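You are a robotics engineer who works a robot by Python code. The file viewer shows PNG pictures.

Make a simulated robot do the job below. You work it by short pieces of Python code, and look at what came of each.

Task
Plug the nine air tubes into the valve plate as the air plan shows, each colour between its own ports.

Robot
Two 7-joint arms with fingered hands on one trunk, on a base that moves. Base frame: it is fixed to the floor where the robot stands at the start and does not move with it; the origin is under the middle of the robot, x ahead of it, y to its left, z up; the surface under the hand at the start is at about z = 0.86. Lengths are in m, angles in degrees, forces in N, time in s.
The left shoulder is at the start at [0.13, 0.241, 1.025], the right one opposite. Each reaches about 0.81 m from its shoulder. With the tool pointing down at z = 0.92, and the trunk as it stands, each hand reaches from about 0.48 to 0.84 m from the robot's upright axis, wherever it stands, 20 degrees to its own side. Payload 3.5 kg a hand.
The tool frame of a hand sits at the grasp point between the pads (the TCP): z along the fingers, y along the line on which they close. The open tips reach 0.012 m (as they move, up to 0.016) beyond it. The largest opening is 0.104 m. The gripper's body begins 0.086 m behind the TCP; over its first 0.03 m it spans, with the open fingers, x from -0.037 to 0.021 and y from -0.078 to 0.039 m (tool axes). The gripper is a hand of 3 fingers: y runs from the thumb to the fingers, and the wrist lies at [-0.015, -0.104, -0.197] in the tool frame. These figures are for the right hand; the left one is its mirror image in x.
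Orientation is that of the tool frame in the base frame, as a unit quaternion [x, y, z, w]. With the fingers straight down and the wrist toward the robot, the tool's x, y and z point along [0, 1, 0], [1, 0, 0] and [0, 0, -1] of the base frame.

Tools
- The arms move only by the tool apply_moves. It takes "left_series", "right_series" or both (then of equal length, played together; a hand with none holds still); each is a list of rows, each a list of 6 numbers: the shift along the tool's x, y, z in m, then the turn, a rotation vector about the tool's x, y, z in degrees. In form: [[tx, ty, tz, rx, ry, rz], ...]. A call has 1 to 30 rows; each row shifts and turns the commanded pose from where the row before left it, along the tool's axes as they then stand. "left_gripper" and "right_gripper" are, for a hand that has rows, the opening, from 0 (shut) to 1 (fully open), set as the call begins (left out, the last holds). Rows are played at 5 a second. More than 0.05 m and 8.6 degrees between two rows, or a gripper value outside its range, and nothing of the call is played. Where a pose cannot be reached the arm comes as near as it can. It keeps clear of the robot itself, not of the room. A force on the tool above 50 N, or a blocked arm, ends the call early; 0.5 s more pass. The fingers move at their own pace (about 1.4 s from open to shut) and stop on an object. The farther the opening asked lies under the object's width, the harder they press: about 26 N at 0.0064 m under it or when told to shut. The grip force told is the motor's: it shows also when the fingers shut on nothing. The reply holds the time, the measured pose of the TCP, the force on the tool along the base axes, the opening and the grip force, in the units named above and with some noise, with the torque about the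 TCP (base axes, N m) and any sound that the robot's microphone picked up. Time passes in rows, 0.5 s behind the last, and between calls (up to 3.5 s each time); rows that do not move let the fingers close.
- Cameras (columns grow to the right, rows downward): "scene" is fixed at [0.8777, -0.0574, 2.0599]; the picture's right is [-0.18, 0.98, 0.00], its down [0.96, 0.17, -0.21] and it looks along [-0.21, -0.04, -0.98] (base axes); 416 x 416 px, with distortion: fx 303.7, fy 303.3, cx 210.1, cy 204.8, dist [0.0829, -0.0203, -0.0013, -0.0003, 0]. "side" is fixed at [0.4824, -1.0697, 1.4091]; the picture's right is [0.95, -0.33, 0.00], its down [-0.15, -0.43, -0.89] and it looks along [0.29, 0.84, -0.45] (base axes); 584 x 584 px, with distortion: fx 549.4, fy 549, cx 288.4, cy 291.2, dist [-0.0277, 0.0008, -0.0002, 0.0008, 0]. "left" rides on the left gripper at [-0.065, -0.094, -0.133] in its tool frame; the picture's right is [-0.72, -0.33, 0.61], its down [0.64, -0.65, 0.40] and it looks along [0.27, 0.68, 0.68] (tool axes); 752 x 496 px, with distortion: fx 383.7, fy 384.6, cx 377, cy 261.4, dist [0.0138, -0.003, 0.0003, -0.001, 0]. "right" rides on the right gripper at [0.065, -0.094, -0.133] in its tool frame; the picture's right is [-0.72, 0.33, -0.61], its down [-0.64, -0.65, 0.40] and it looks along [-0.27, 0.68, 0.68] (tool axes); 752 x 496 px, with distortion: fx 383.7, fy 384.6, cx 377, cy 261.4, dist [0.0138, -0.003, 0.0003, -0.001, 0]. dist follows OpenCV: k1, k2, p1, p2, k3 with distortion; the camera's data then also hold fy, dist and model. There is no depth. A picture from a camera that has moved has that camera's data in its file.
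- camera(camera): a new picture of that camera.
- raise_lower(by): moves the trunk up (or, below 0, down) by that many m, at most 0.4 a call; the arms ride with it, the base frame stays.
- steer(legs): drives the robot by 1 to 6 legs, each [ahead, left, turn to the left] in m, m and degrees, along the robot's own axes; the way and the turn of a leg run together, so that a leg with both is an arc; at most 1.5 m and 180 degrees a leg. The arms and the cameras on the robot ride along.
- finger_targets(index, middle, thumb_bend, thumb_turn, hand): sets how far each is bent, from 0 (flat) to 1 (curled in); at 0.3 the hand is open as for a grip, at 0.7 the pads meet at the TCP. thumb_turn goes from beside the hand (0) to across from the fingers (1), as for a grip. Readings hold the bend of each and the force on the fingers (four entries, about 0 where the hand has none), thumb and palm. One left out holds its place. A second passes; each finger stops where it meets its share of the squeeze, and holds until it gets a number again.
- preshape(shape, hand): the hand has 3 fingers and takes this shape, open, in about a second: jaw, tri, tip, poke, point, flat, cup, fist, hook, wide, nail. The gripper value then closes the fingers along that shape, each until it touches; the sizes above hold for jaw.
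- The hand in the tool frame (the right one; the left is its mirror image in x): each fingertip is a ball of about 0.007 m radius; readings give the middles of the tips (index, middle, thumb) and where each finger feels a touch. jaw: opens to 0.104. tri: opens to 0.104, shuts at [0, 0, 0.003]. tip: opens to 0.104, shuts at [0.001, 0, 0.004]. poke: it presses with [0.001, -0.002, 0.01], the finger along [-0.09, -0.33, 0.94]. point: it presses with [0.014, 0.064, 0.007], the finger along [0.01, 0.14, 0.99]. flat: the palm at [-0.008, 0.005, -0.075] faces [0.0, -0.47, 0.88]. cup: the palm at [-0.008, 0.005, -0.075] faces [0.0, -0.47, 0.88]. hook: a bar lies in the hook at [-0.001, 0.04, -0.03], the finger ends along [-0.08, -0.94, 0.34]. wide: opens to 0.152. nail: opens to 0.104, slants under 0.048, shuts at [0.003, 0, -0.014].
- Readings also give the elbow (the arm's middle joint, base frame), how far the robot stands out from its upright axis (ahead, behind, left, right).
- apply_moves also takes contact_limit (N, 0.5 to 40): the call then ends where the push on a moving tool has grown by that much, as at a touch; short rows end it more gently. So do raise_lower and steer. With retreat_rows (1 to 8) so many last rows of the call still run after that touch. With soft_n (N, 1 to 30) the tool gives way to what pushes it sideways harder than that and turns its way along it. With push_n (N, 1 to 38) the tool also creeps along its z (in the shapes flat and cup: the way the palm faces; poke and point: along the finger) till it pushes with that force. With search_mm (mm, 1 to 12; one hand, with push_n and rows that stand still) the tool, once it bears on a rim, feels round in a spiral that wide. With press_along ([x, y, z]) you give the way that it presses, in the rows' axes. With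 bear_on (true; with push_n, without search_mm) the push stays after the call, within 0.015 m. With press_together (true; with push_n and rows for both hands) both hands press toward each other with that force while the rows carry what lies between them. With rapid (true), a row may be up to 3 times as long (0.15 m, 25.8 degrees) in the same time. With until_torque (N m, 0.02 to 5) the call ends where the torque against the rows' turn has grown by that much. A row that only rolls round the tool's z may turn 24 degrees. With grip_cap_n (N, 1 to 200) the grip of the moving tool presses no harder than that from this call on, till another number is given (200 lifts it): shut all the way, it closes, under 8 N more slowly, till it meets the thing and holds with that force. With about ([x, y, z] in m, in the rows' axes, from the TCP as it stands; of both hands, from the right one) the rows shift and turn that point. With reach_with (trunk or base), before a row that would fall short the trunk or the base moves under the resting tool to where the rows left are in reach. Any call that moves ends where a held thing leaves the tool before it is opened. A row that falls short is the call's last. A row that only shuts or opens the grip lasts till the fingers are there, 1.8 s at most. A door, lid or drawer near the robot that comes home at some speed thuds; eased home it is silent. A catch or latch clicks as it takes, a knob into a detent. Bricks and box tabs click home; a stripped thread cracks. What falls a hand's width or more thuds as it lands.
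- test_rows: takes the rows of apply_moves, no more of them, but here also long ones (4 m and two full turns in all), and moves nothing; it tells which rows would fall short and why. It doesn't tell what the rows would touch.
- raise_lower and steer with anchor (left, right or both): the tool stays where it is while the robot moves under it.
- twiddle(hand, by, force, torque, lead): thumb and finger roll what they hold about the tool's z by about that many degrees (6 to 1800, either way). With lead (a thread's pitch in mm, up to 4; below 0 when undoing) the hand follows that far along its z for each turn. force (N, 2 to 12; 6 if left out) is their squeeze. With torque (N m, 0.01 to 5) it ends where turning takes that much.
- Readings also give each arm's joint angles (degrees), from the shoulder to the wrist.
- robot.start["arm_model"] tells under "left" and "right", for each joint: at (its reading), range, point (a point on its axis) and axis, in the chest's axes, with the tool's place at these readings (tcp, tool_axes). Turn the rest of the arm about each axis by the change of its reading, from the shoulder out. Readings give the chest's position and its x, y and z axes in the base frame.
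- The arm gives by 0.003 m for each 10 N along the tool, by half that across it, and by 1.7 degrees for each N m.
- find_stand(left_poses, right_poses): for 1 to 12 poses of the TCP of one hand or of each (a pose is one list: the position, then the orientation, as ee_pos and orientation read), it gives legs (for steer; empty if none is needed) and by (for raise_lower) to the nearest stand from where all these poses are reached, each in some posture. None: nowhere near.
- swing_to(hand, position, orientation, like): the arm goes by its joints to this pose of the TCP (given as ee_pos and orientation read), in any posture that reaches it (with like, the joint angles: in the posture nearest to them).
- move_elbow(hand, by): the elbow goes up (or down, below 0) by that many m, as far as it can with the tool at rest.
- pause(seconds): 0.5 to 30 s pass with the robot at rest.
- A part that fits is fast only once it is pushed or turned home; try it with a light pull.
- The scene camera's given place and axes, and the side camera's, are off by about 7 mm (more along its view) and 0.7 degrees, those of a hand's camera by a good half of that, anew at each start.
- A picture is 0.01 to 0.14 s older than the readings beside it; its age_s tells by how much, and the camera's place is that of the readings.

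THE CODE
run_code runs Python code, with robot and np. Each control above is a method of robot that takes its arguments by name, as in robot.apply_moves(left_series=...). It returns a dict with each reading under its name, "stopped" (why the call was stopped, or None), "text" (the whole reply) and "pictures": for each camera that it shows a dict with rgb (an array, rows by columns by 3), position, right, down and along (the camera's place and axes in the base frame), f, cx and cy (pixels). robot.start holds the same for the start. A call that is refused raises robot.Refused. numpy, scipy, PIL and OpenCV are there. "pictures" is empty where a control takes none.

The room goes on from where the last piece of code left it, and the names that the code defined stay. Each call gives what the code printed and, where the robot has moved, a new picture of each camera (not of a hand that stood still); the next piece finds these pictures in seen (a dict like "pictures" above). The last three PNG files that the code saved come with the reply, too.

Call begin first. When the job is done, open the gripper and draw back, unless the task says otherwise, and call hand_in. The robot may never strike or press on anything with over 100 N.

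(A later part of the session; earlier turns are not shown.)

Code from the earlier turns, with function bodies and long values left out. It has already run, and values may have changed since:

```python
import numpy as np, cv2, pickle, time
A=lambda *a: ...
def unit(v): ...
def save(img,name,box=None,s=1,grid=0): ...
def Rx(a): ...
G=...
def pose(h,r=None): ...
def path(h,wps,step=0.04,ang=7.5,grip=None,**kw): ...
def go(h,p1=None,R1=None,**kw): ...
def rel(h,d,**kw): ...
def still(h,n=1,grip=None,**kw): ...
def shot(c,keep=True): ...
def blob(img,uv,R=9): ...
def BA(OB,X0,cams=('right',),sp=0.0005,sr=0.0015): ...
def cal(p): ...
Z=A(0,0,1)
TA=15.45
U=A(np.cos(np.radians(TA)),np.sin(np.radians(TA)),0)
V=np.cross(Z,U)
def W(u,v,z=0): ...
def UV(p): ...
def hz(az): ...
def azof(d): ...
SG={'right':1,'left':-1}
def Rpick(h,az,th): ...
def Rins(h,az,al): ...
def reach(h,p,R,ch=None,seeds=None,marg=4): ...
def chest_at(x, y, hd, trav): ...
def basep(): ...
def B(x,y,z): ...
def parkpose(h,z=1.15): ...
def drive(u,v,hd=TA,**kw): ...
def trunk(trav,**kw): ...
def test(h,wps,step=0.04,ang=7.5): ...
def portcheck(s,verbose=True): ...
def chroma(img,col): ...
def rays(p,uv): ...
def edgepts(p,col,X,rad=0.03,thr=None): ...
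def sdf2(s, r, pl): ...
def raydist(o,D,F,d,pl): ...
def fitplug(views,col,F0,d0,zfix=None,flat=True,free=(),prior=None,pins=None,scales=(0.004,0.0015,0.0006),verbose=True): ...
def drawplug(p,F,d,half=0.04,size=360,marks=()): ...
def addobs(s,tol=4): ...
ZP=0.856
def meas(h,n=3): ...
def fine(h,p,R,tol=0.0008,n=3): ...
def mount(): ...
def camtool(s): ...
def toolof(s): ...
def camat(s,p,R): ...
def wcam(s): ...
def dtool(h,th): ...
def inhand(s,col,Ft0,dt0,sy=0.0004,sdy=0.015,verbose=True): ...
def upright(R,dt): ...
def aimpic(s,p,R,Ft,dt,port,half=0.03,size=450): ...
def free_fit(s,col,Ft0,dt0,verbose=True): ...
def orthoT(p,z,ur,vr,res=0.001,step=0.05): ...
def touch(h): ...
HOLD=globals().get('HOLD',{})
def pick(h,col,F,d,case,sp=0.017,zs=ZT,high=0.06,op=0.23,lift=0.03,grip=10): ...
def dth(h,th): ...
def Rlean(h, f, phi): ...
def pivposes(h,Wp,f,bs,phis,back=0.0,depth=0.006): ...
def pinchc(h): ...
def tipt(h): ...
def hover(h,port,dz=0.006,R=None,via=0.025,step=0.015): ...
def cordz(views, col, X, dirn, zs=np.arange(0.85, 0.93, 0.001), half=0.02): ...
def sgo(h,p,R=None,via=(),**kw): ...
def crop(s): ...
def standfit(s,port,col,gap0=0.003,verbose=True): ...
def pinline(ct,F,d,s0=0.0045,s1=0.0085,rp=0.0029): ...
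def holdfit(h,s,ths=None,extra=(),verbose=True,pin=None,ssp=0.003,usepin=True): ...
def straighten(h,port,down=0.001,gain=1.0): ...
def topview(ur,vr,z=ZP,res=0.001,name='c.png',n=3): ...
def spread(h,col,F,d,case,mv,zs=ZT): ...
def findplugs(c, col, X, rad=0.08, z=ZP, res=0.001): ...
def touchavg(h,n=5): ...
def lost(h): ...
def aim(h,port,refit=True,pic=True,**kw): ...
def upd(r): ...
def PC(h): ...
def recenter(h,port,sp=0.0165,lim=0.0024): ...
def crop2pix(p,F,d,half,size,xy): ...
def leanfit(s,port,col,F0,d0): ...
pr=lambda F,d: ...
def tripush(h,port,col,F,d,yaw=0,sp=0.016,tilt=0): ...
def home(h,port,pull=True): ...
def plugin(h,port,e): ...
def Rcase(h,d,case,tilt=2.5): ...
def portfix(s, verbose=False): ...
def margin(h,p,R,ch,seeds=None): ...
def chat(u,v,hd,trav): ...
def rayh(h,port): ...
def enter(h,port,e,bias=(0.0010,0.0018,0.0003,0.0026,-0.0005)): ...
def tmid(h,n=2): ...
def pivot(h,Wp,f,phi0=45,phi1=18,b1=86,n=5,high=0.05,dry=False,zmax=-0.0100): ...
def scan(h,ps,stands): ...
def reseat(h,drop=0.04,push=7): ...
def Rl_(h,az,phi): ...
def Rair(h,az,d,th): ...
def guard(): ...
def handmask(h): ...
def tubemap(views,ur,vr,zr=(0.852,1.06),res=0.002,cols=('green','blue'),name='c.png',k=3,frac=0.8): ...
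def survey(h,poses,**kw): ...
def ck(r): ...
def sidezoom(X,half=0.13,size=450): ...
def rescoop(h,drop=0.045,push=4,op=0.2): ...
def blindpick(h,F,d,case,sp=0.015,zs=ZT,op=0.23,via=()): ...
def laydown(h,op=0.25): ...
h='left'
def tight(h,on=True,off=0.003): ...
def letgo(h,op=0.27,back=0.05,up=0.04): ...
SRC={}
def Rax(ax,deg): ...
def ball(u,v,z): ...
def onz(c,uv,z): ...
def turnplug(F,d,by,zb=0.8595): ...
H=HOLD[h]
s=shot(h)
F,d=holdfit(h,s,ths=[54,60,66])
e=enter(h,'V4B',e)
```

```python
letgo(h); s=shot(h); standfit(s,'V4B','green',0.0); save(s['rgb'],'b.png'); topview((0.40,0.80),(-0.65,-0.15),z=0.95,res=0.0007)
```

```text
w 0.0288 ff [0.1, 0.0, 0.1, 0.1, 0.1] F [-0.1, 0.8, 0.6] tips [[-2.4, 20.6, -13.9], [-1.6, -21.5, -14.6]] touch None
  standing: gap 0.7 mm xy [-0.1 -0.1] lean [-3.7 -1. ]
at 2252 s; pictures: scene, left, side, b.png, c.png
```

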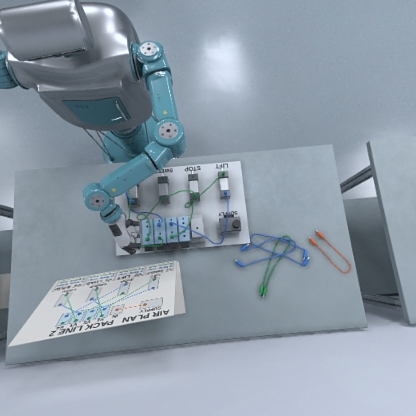

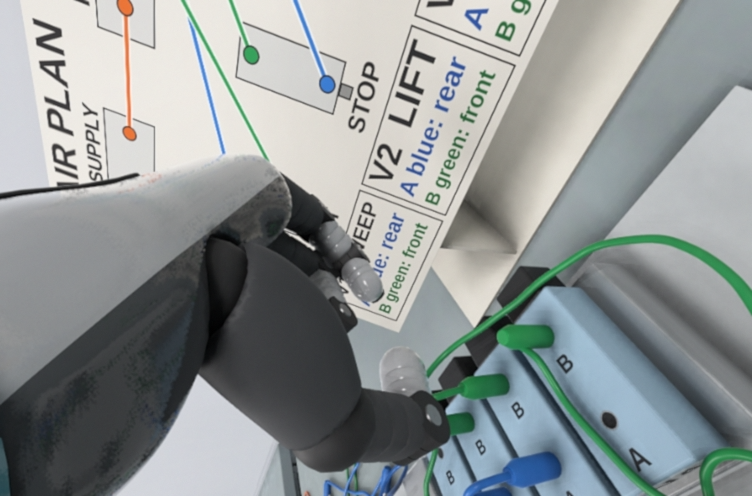

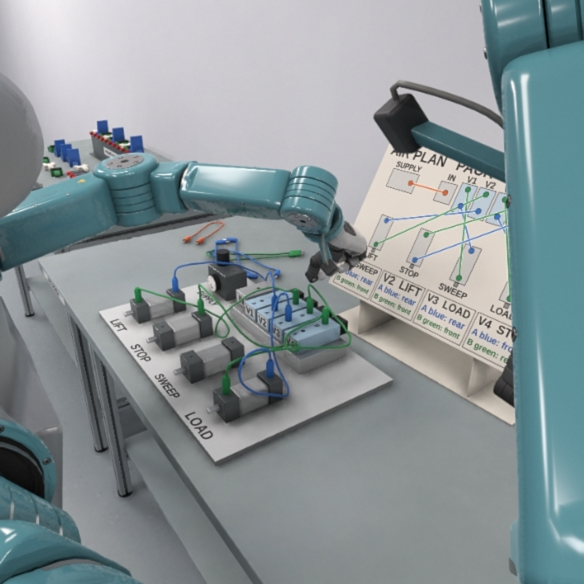

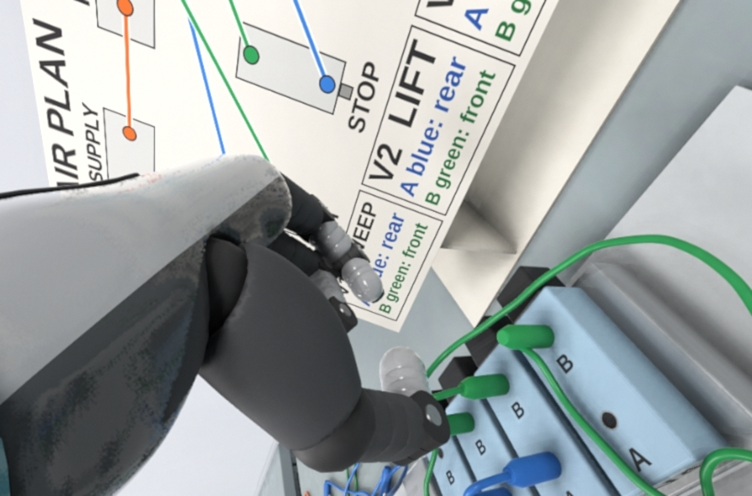

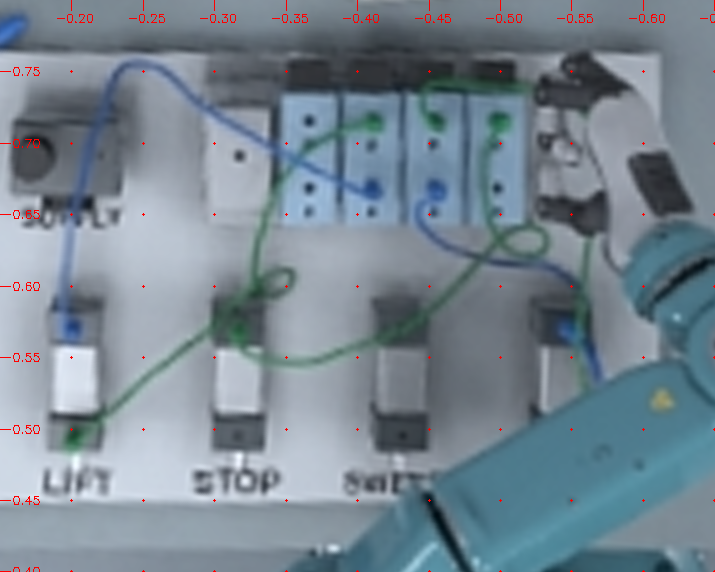

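```python
ck(rel(h,Z*0.08-U*0.04,step=0.02,contact_limit=3)); drive(0.02,-0.58); trunk(0.28)
VW=survey(h,[(0.60,-0.50,1.10,-90,10),(0.68,-0.42,1.10,-90,-15),(0.62,-0.30,1.10,-90,-10),(0.56,-0.22,1.10,-90,-25),(0.66,-0.25,1.10,-130,-15),(0.55,-0.40,1.10,-90,20)])
o=tubemap(VW,(0.44,0.78),(-0.62,-0.14))
```

```text
base [ 0.0194 -0.5818] 15.5
at 2269 s; pictures: scene, right, left, side, c.png
```

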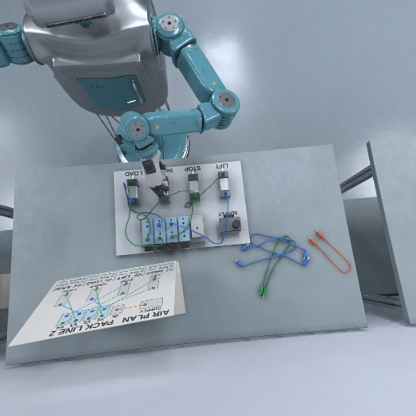

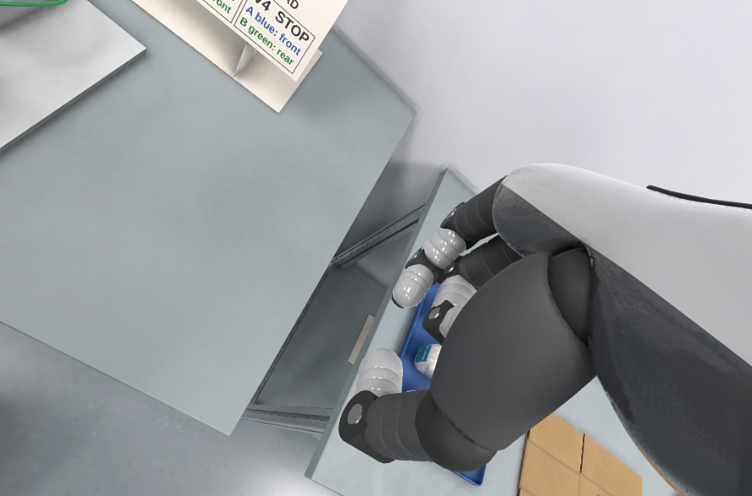

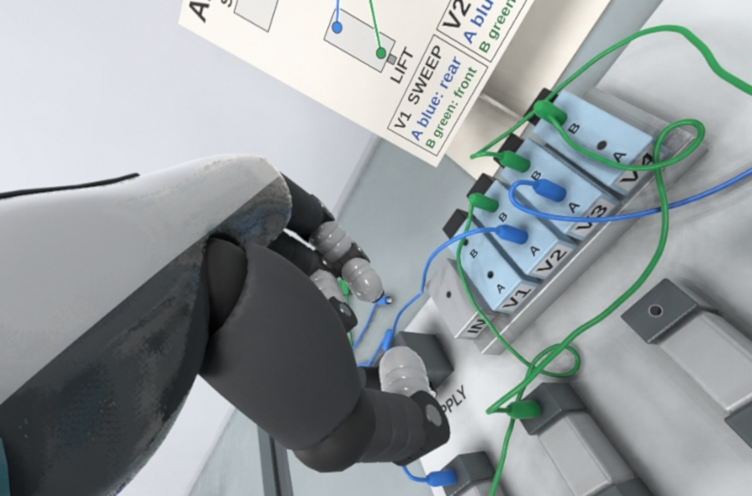

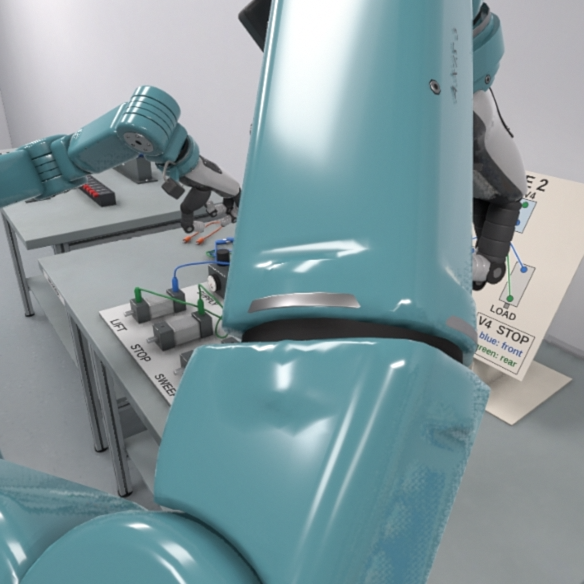

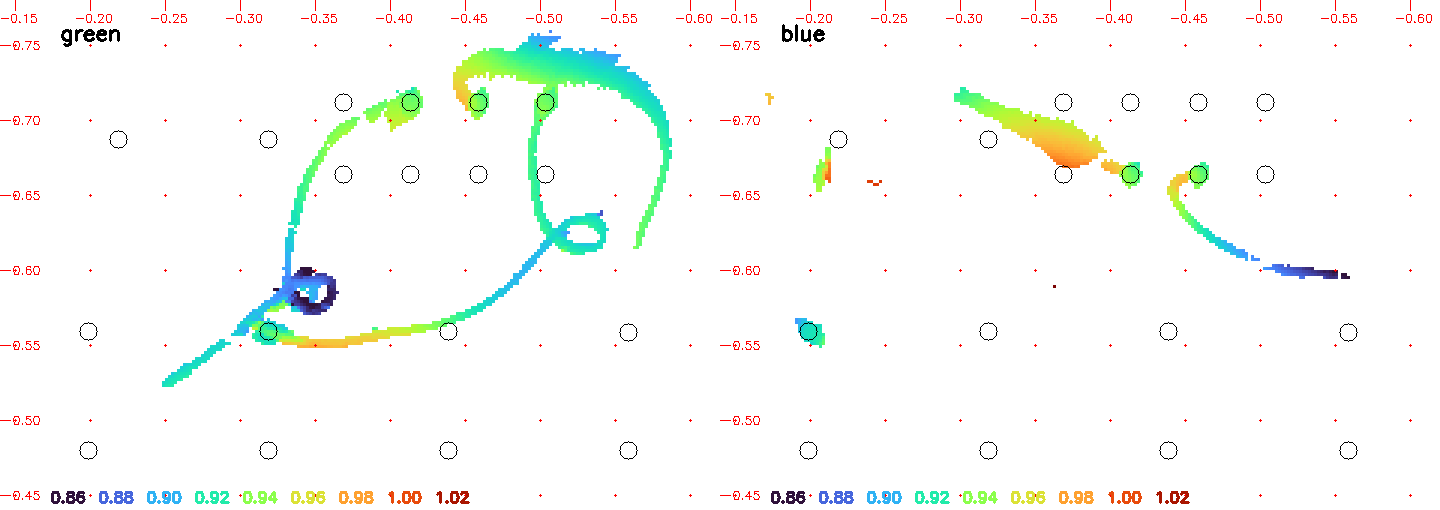

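```python
def Rpoke(h,azy=0,tilt=-19,phi=0): return Rl_(h,azy-90 if h=='left' else azy+90,phi)@Rx(tilt)
def pk(h,R,u,v,z): return W(u,v,z)-R@A(0.001*SG[h],-0.002,0.003)
upd(robot.preshape(shape='poke',hand=h)); R=Rpoke(h)
print(UV(R@A(0.09,-0.33,0.94)))
sgo(h,pk(h,R,0.53,-0.425,0.99),R); ck(go(h,pk(h,R,0.53,-0.425,0.914),R,step=0.01,contact_limit=2.5)); a=[cv2.resize(shot(h)['rgb'],(500,330))]
r=go(h,pk(h,R,0.615,-0.425,0.912),R,step=0.006,contact_limit=2); print(r['stopped'],UV(pose(h)[0])); upd(robot.pause(seconds=2)); a.append(cv2.resize(shot(h)['rgb'],(500,330)))
ck(go(h,pk(h,R,0.535,-0.425,0.916),R,step=0.01,contact_limit=2.5)); ck(rel(h,Z*0.07,step=0.015,contact_limit=2.5)); a.append(cv2.resize(shot(h)['rgb'],(500,330)))
save(np.hstack(a),'a.png'); topview((0.40,0.80),(-0.65,-0.15),z=0.93,res=0.0007)
```

```text
[-0.006   0.09   -0.9962]
None [ 0.6138 -0.4249  0.9166]
at 2289 s; pictures: scene, left, side, a.png, c.png
```

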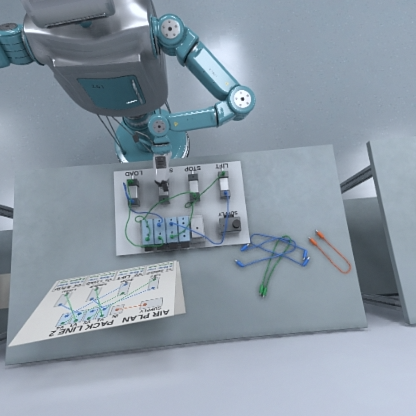

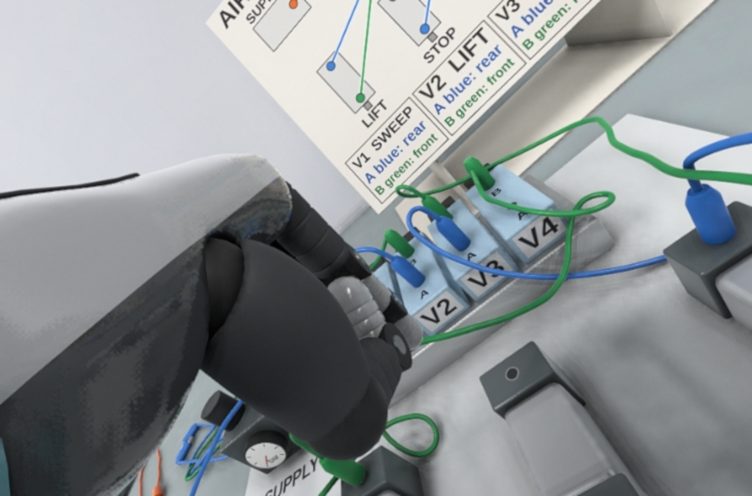

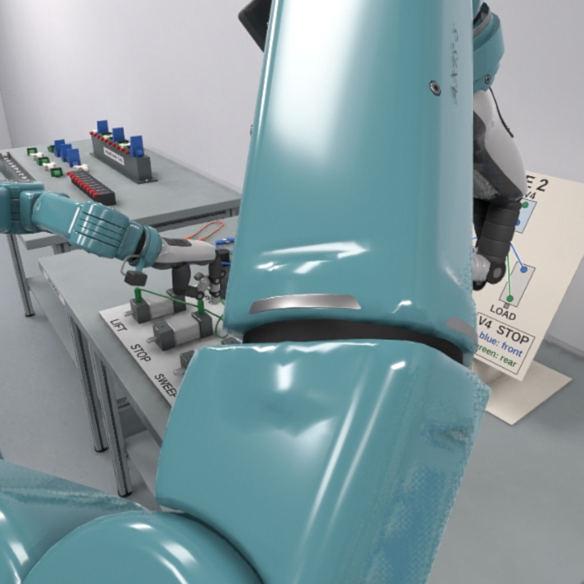

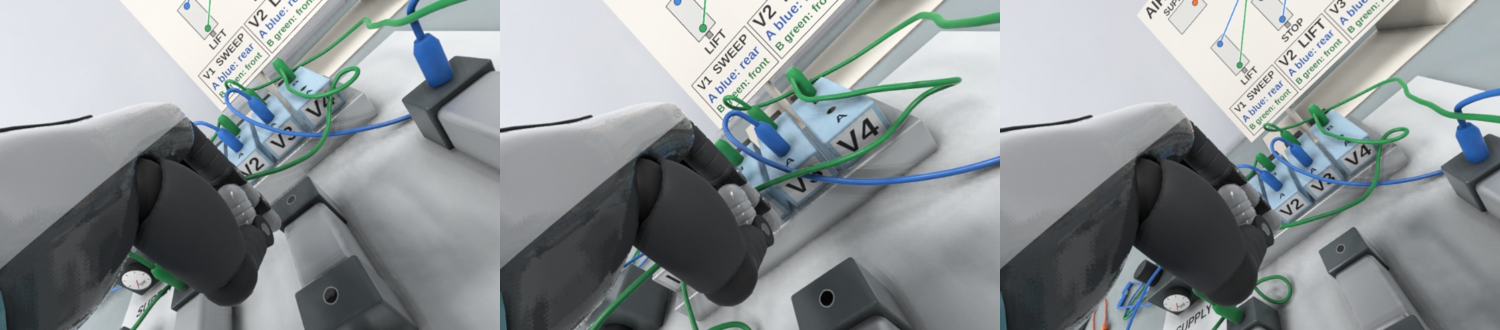

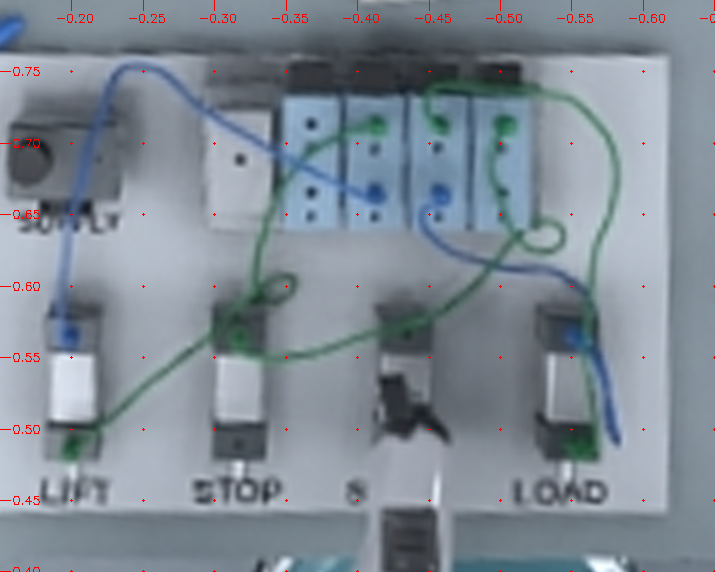

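```python
drive(0.05,-0.62); R=Rpoke(h,0,-10)
sgo(h,pk(h,R,0.686,-0.480,1.01),R); r=go(h,pk(h,R,0.686,-0.480,0.9295),R,step=0.008,contact_limit=2); print(r['stopped'],UV(pose(h)[0])); a=[cv2.resize(shot(h)['rgb'],(500,330))]
if not r['stopped']:
    r=path(h,[(pk(h,R,0.684,-0.53,0.9295),R),(pk(h,R,0.682,-0.555,0.922),R)],step=0.006,contact_limit=2); print(r['stopped'],UV(pose(h)[0])); upd(robot.pause(seconds=1.5)); a.append(cv2.resize(shot(h)['rgb'],(500,330)))
save(np.hstack(a),'a.png'); topview((0.40,0.80),(-0.65,-0.15),z=0.93,res=0.0007)
```

```text
base [ 0.0517 -0.6211] 15.4
None [ 0.6882 -0.4793  0.9307]
  (touch)
stopped in row 11 (left hand): the force on the tool changed by as much as was asked; the commanded pose now lies on the row's line, as far along as the tool got [ 0.6847 -0.5286  0.9331]
at 2300 s; pictures: scene, right, left, side, a.png, c.png
```

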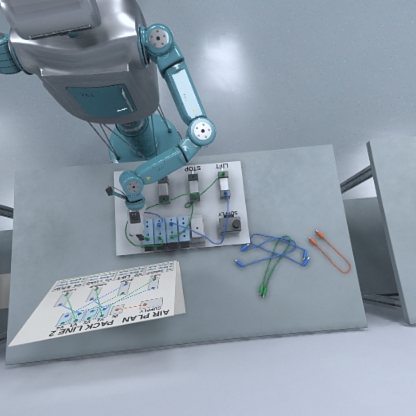

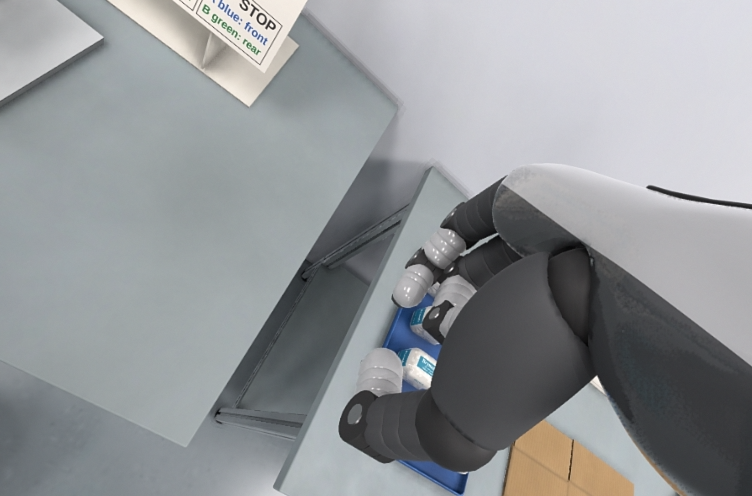

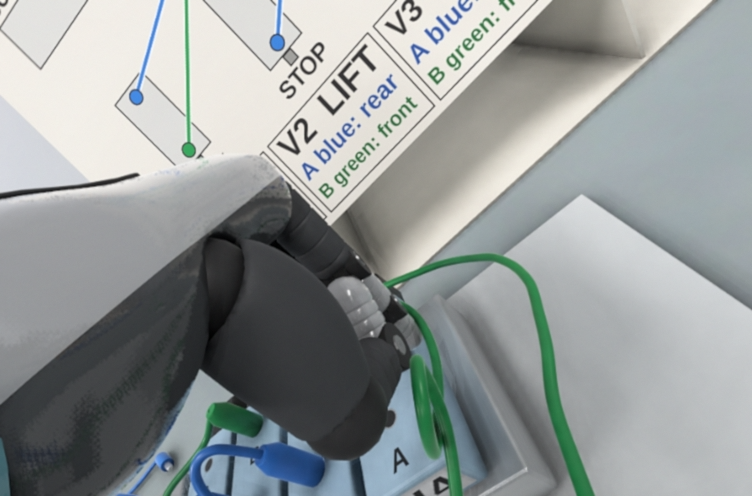

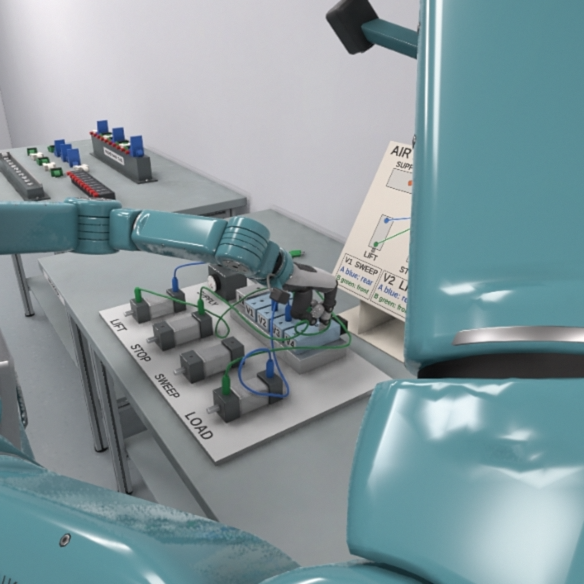

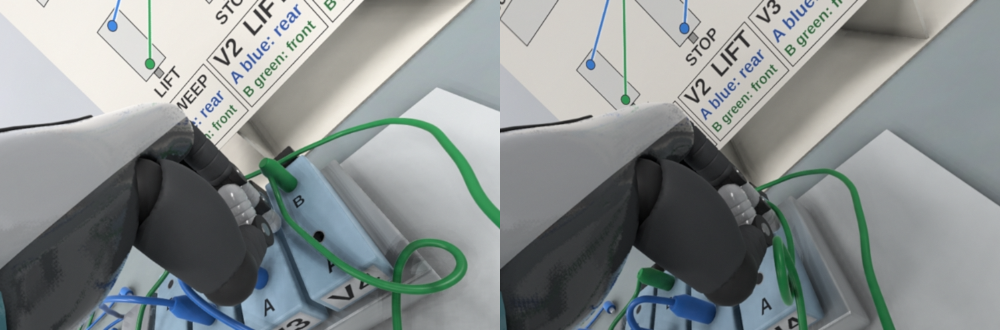

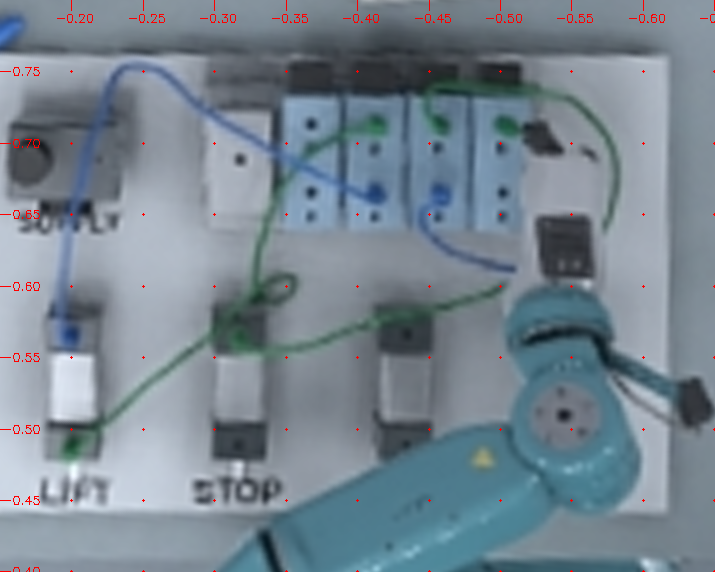

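```python
print(G['st'][h+'_force'],G['st'][h+'_touch'])
r=rel(h,-V*0.022+Z*0.001,step=0.005,contact_limit=3); print(r['stopped'],UV(pose(h)[0]),r[h+'_force']); r=rel(h,-Z*0.012,step=0.004,contact_limit=2); print(r['stopped']);upd(robot.pause(seconds=2)); a=[cv2.resize(shot(h)['rgb'],(500,330))]
ck(rel(h,Z*0.012+V*0.008,step=0.005,contact_limit=4)); ck(rel(h,V*0.03+Z*0.004,step=0.006,contact_limit=2.5)); a.append(cv2.resize(shot(h)['rgb'],(500,330)))
ck(rel(h,Z*0.06,step=0.012,contact_limit=2.5)); ck(rel(h,V*0.05-U*0.07+Z*0.03,step=0.02,contact_limit=2.5)); a.append(cv2.resize(shot(h)['rgb'],(500,330)))
save(np.hstack(a),'a.png'); topview((0.40,0.80),(-0.65,-0.15),z=0.93,res=0.0007)
```

```text
[0.6, 0.3, -0.1] [None, [0.0058, 0.0031, -0.0238], None]
None [ 0.6846 -0.5481  0.936 ] [-0.1, 3.6, 0.2]
None
at 2314 s; pictures: scene, left, side, a.png, c.png
```

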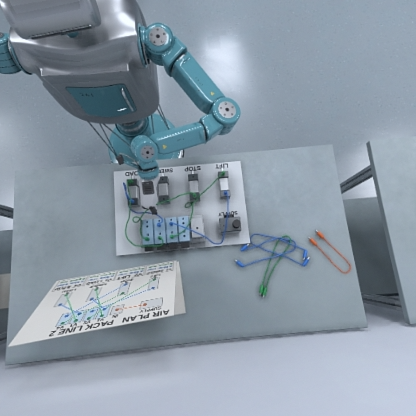

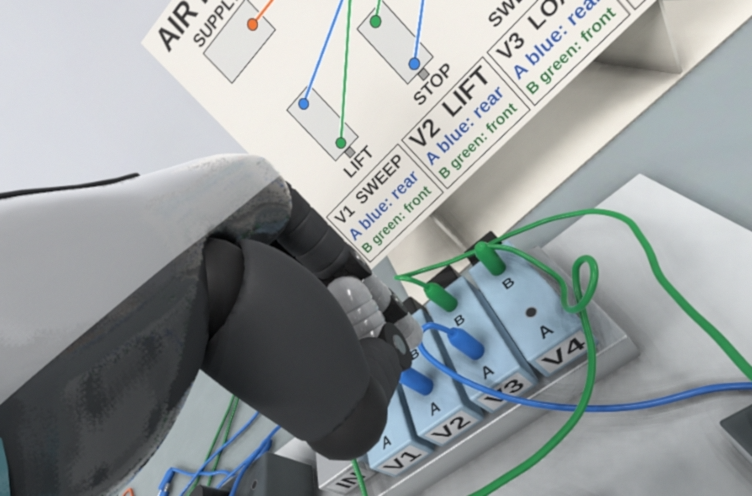

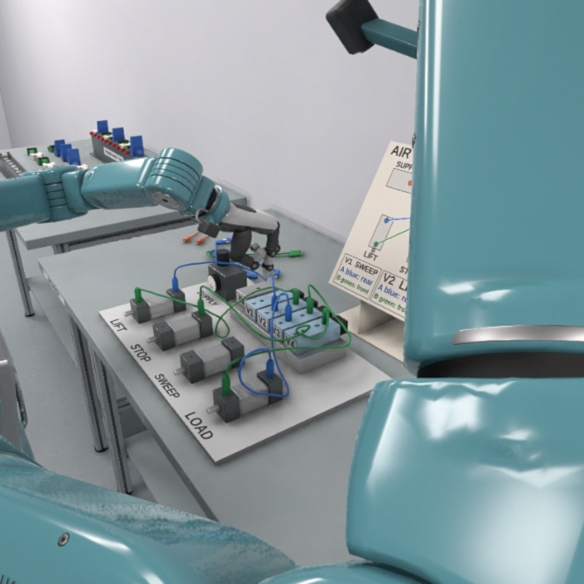

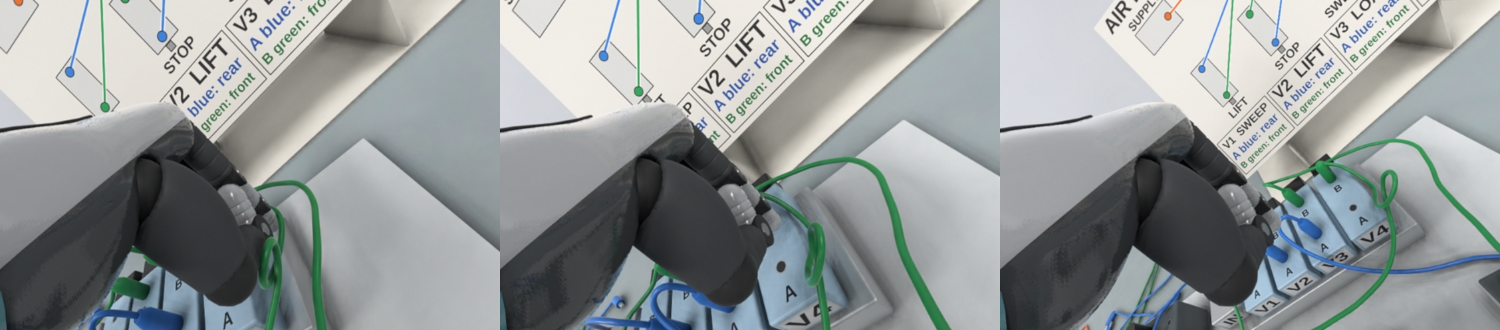

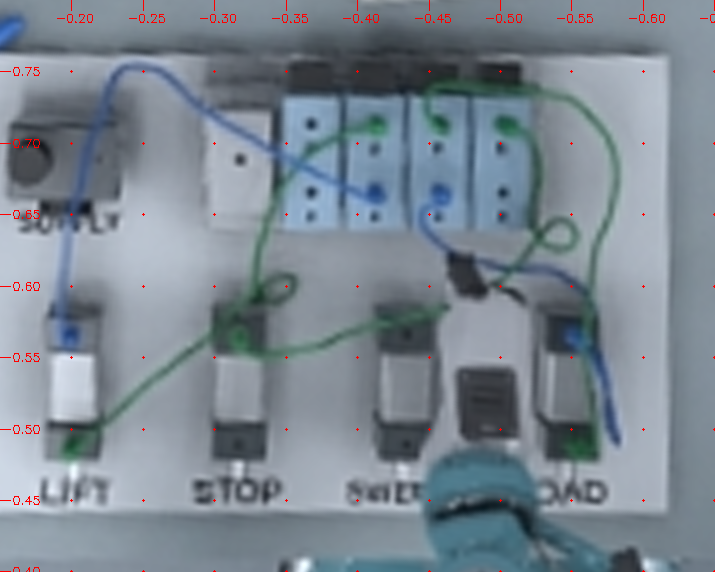

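```python
print(SRC.get('scan'))
upd(robot.preshape(shape='nail',hand=h)); sgo(h,W(0.62,-0.42,1.10),Rl_(h,-100,0),grip=0.23)
drive(0.07,-0.42,hd=TA-12); print(UV(pose(h)[0]),UV(pose('right')[0]))
sgo(h,W(0.77,-0.10,1.03),Rl_(h,-120,-10)); still(h,1); s=shot(h); L=findplugs(wcam(s),'blue',W(0.80,-0.16,ZP),0.07); topview((0.62,1.02),(-0.35,0.27),res=0.0007)
```

```text
None
base [ 0.0723 -0.4157] 3.3
[ 0.6682 -0.3426  1.0997] [ 0.3824 -0.8746  1.247 ]
  plug blue [ 0.8221 -0.1781] az rel -131 score 88
  plug blue [ 0.7679 -0.1319] az rel 115 score 46
at 2321 s; pictures: scene, right, left, side, c.png
```

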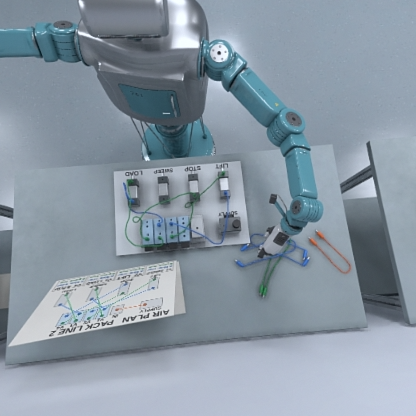

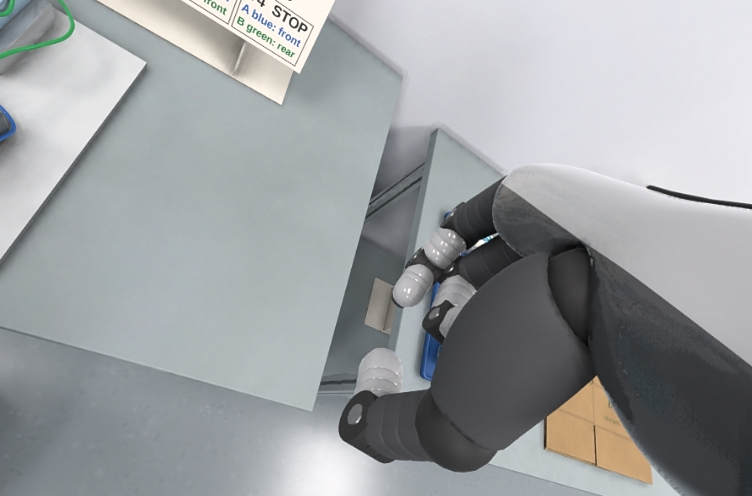

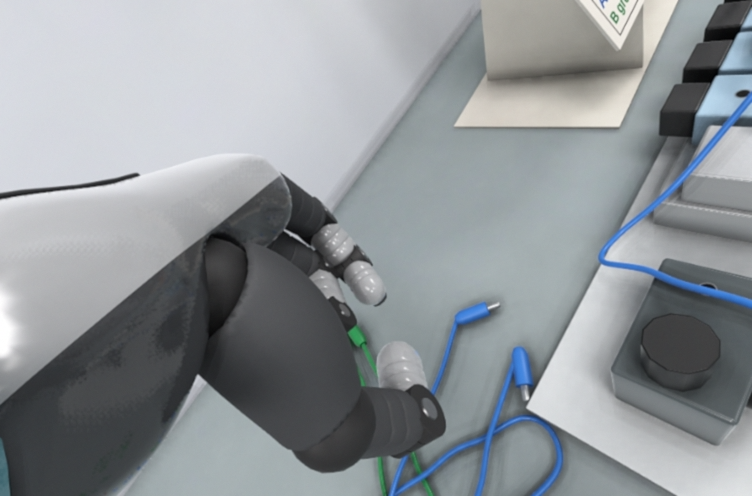

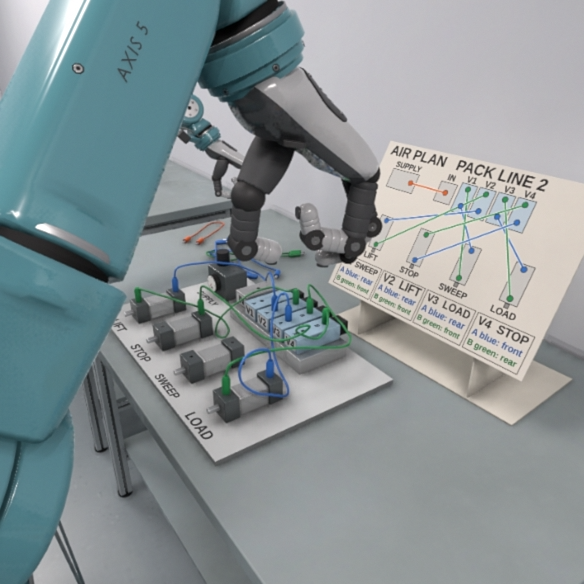

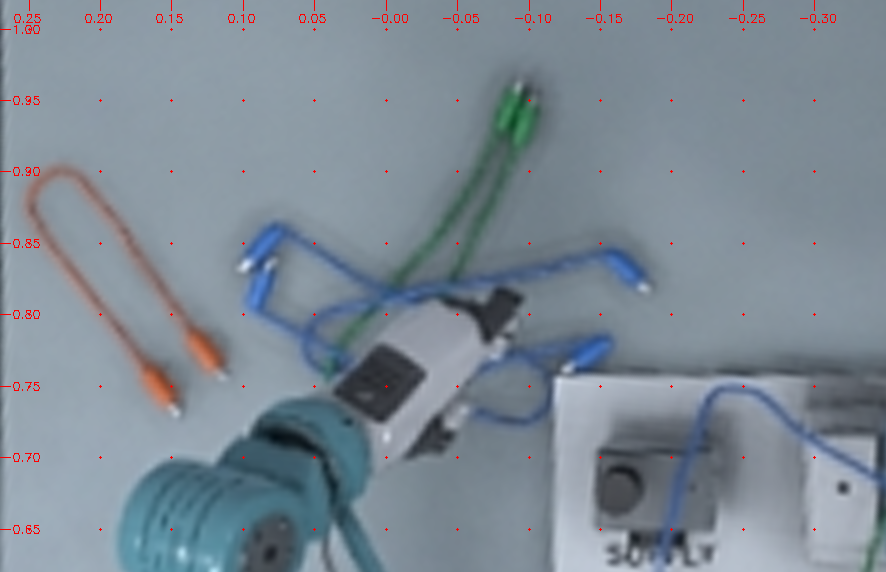

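```python
print(sorted(SRC.keys()))
import types
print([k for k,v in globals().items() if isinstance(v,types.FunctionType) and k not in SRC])
F,d=L[0]; Rp=Rcase(h,d,'A'); pp_=F-d*0.0155; pp_[2]=0.842
print('cam',UV(pp_+Rp@A(-0.065,-0.094,-0.133)),'wrist',UV(pp_+Rp@A(0.015,-0.104,-0.197)))
print(test(h,[(pp_+Z*0.08,Rp),(pp_-Z*0.003,Rp)])[:600])
```

```text
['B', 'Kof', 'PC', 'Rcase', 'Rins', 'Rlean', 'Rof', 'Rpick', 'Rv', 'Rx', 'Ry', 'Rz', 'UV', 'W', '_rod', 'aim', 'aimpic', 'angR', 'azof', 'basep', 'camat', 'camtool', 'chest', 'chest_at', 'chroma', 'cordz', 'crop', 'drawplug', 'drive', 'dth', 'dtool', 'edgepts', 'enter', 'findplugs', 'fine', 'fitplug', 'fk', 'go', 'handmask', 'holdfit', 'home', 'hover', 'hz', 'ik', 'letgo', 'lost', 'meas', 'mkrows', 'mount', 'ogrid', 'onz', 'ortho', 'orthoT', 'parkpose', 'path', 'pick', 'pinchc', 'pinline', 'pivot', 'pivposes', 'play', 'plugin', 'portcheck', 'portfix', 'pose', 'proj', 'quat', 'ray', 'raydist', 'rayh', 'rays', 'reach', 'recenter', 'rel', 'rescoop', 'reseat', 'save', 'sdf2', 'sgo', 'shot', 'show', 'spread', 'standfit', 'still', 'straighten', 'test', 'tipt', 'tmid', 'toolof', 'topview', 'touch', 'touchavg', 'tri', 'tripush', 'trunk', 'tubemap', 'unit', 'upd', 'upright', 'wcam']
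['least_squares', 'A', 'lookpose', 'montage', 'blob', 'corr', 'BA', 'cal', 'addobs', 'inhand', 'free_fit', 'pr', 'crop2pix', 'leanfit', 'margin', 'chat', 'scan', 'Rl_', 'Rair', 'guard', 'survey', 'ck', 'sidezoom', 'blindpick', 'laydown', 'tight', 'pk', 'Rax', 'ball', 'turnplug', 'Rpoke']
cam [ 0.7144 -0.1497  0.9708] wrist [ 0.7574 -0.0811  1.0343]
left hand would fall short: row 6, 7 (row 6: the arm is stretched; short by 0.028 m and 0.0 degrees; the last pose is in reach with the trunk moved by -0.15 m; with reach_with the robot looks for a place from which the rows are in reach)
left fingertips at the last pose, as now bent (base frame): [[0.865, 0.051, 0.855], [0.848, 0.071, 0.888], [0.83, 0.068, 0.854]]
at 2321 s; pictures: scene, side
```

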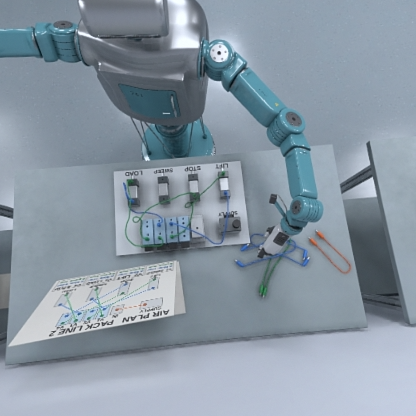

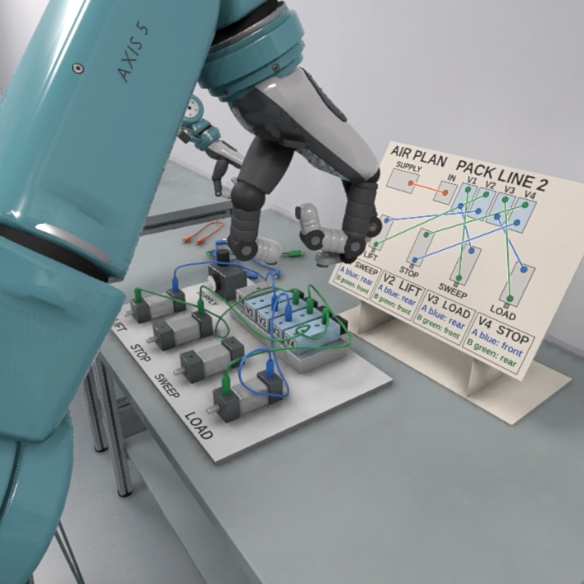

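```python
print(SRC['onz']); guard()
trunk(0.14); print(UV(pose(h)[0]),UV(pose('right')[0]))
print(test(h,[(pp_+Z*0.08,Rp),(pp_-Z*0.003,Rp)])[:300])
pick(h,'blue',F,d,'A',sp=0.0155); print(tmid(h,3)*1000)
```

```text
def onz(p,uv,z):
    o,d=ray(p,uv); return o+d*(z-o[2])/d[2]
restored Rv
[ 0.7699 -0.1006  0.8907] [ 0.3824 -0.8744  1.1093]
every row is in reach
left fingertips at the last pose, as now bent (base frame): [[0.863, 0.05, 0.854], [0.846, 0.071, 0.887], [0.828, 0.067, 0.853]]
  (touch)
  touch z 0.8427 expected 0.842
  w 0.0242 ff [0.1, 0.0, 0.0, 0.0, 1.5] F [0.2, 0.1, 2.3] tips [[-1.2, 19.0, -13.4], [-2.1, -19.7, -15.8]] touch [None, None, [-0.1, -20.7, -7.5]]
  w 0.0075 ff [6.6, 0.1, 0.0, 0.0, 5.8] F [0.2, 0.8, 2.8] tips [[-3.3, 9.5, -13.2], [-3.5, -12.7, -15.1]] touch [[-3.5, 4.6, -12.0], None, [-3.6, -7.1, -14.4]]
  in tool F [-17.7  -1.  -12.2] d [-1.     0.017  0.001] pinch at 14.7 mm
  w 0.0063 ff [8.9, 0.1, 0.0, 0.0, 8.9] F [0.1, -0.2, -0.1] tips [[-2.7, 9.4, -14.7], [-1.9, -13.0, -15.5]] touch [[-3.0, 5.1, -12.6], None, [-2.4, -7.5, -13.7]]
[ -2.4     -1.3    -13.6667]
at 2336 s; pictures: scene, right, left, side, a.png
```

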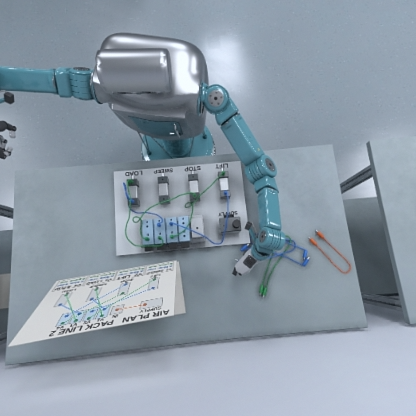

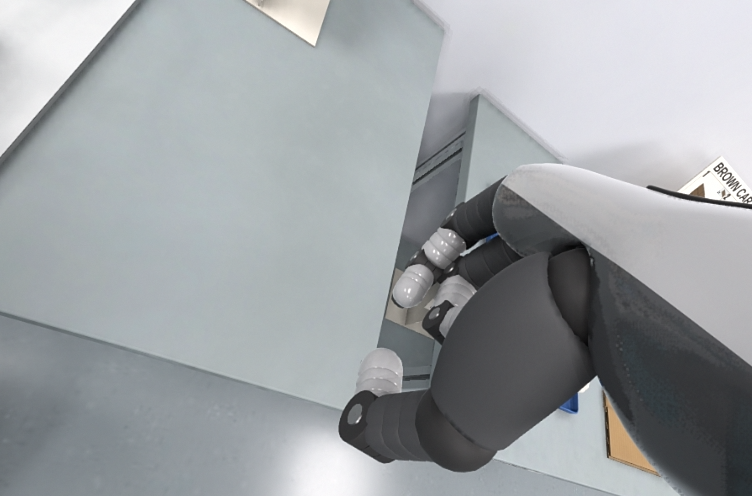

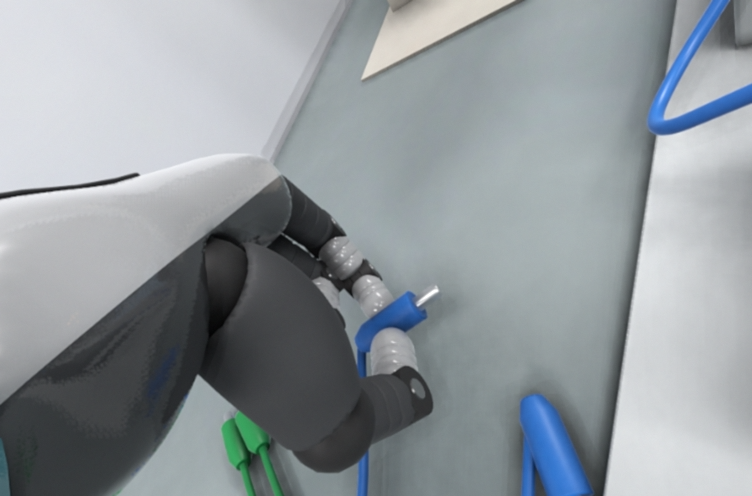

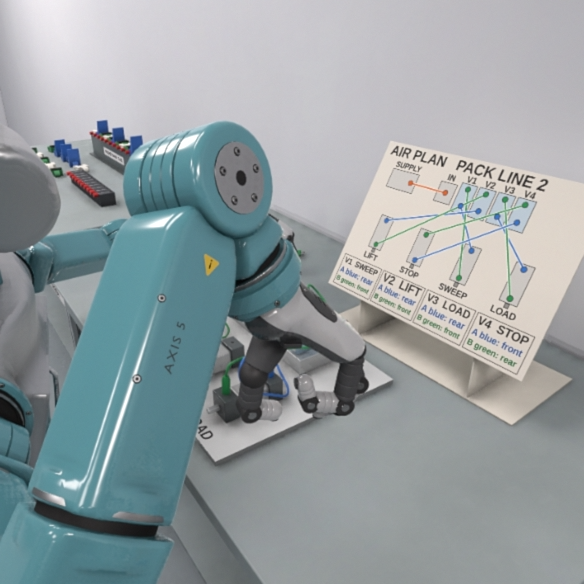

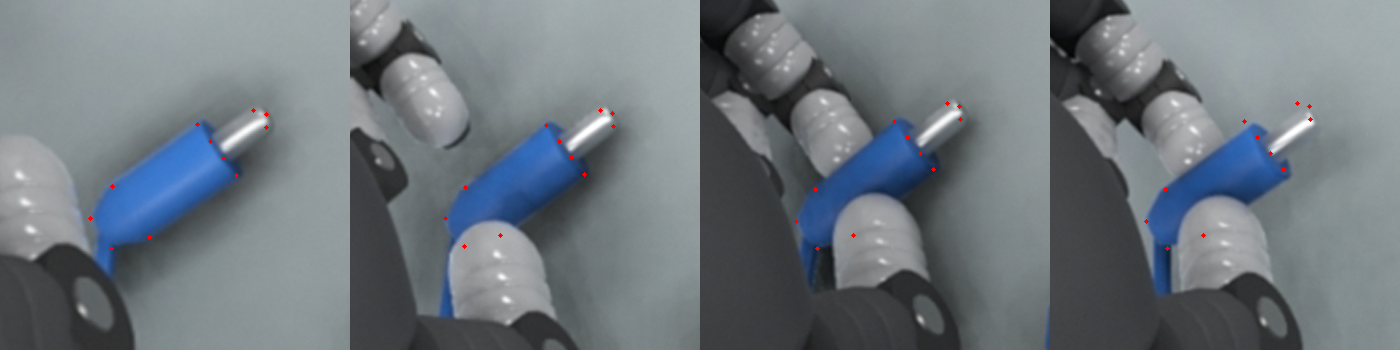

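```python
exec(SRC['onz'])
m=tmid(h,5); print(m*1000)
if m[2]>-0.0139: rescoop(h)
```

```text
[ -2.8   -1.54 -13.77]
  (touch)
  (touch)
  w 0.0187 ff [0.0, 0.1, 0.0, 0.0, 0.0] F [0.1, 0.0, 0.5] tips [[-3.1, 13.2, -15.5], [-3.1, -15.3, -16.9]] touch None
  w 0.0082 ff [8.2, 0.0, 0.1, 0.0, 6.8] F [-0.2, 0.6, 5.3] tips [[-3.7, 9.2, -13.9], [-1.9, -12.5, -15.9]] touch [[-5.6, 5.5, -11.2], None, [-2.9, -10.0, -13.8]]
  mid [ -2.5625  -1.5375 -14.5125]
  hold d [-0.99  0.05  0.09] th 5.4 sp 15.9 off [ 0.1 -0.4  1.3] tip [-30.6  -1.  -10.6] score 111
at 2349 s; pictures: scene, side, a.png
```

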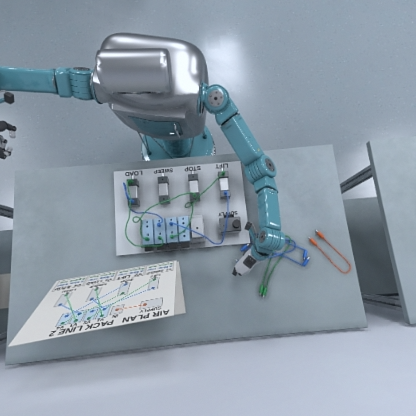

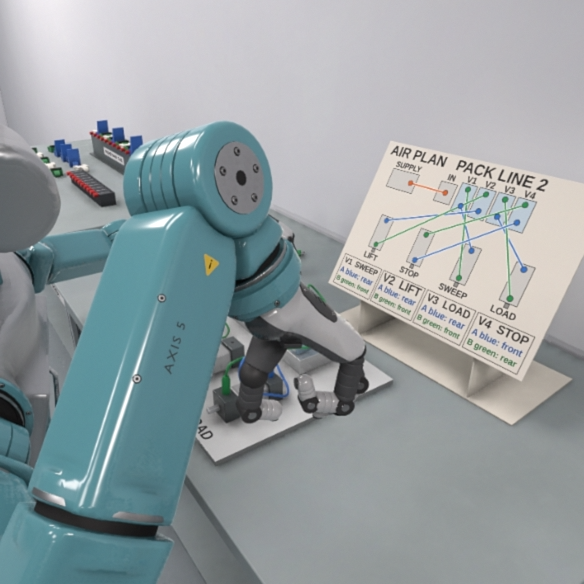

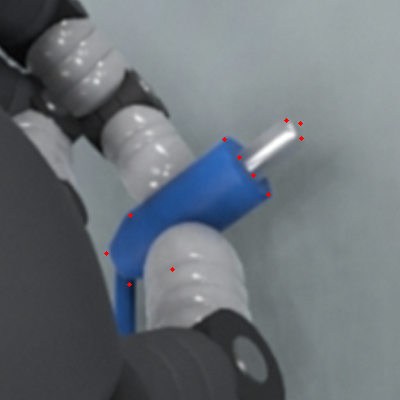

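```python
HOLD[h]['th']=3.0
ck(rel(h,Z*0.06,step=0.012,contact_limit=3))
wp=[(W(0.79,-0.08,1.02),Rl_(h,-125,-10)),(W(0.75,-0.01,1.08),Rl_(h,-115,-25))]; print(test(h,wp)[:100]); ck(path(h,wp,step=0.012,ang=5)); a=[cv2.resize(shot(h)['rgb'],(500,330))]
for k in range(2):
    r=upd(robot.raise_lower(by=0.08,contact_limit=2.5)); print(r['stopped'],UV(pose(h)[0]),r[h+'_force']); a.append(cv2.resize(shot(h)['rgb'],(500,330)))
    if r['stopped']: break
save(np.hstack(a),'a.png'); save(sidezoom(W(0.76,0.0,1.0),0.25,700),'b.png'); topview((0.62,1.02),(-0.35,0.27),res=0.0007)
```

```text
left hand would fall short: row 6, 7 (row 6: the arm is stretched; short by 0.006 m and 1.0 degrees;
  off target left 0.0413 8.0
None [ 0.7664 -0.0406  1.057 ] [-0.3, 0.8, 0.3]
None [ 0.7647 -0.04    1.0593] [-0.7, 0.1, -0.8]
at 2358 s; pictures: scene, right, left, side, a.png, b.png, c.png
```

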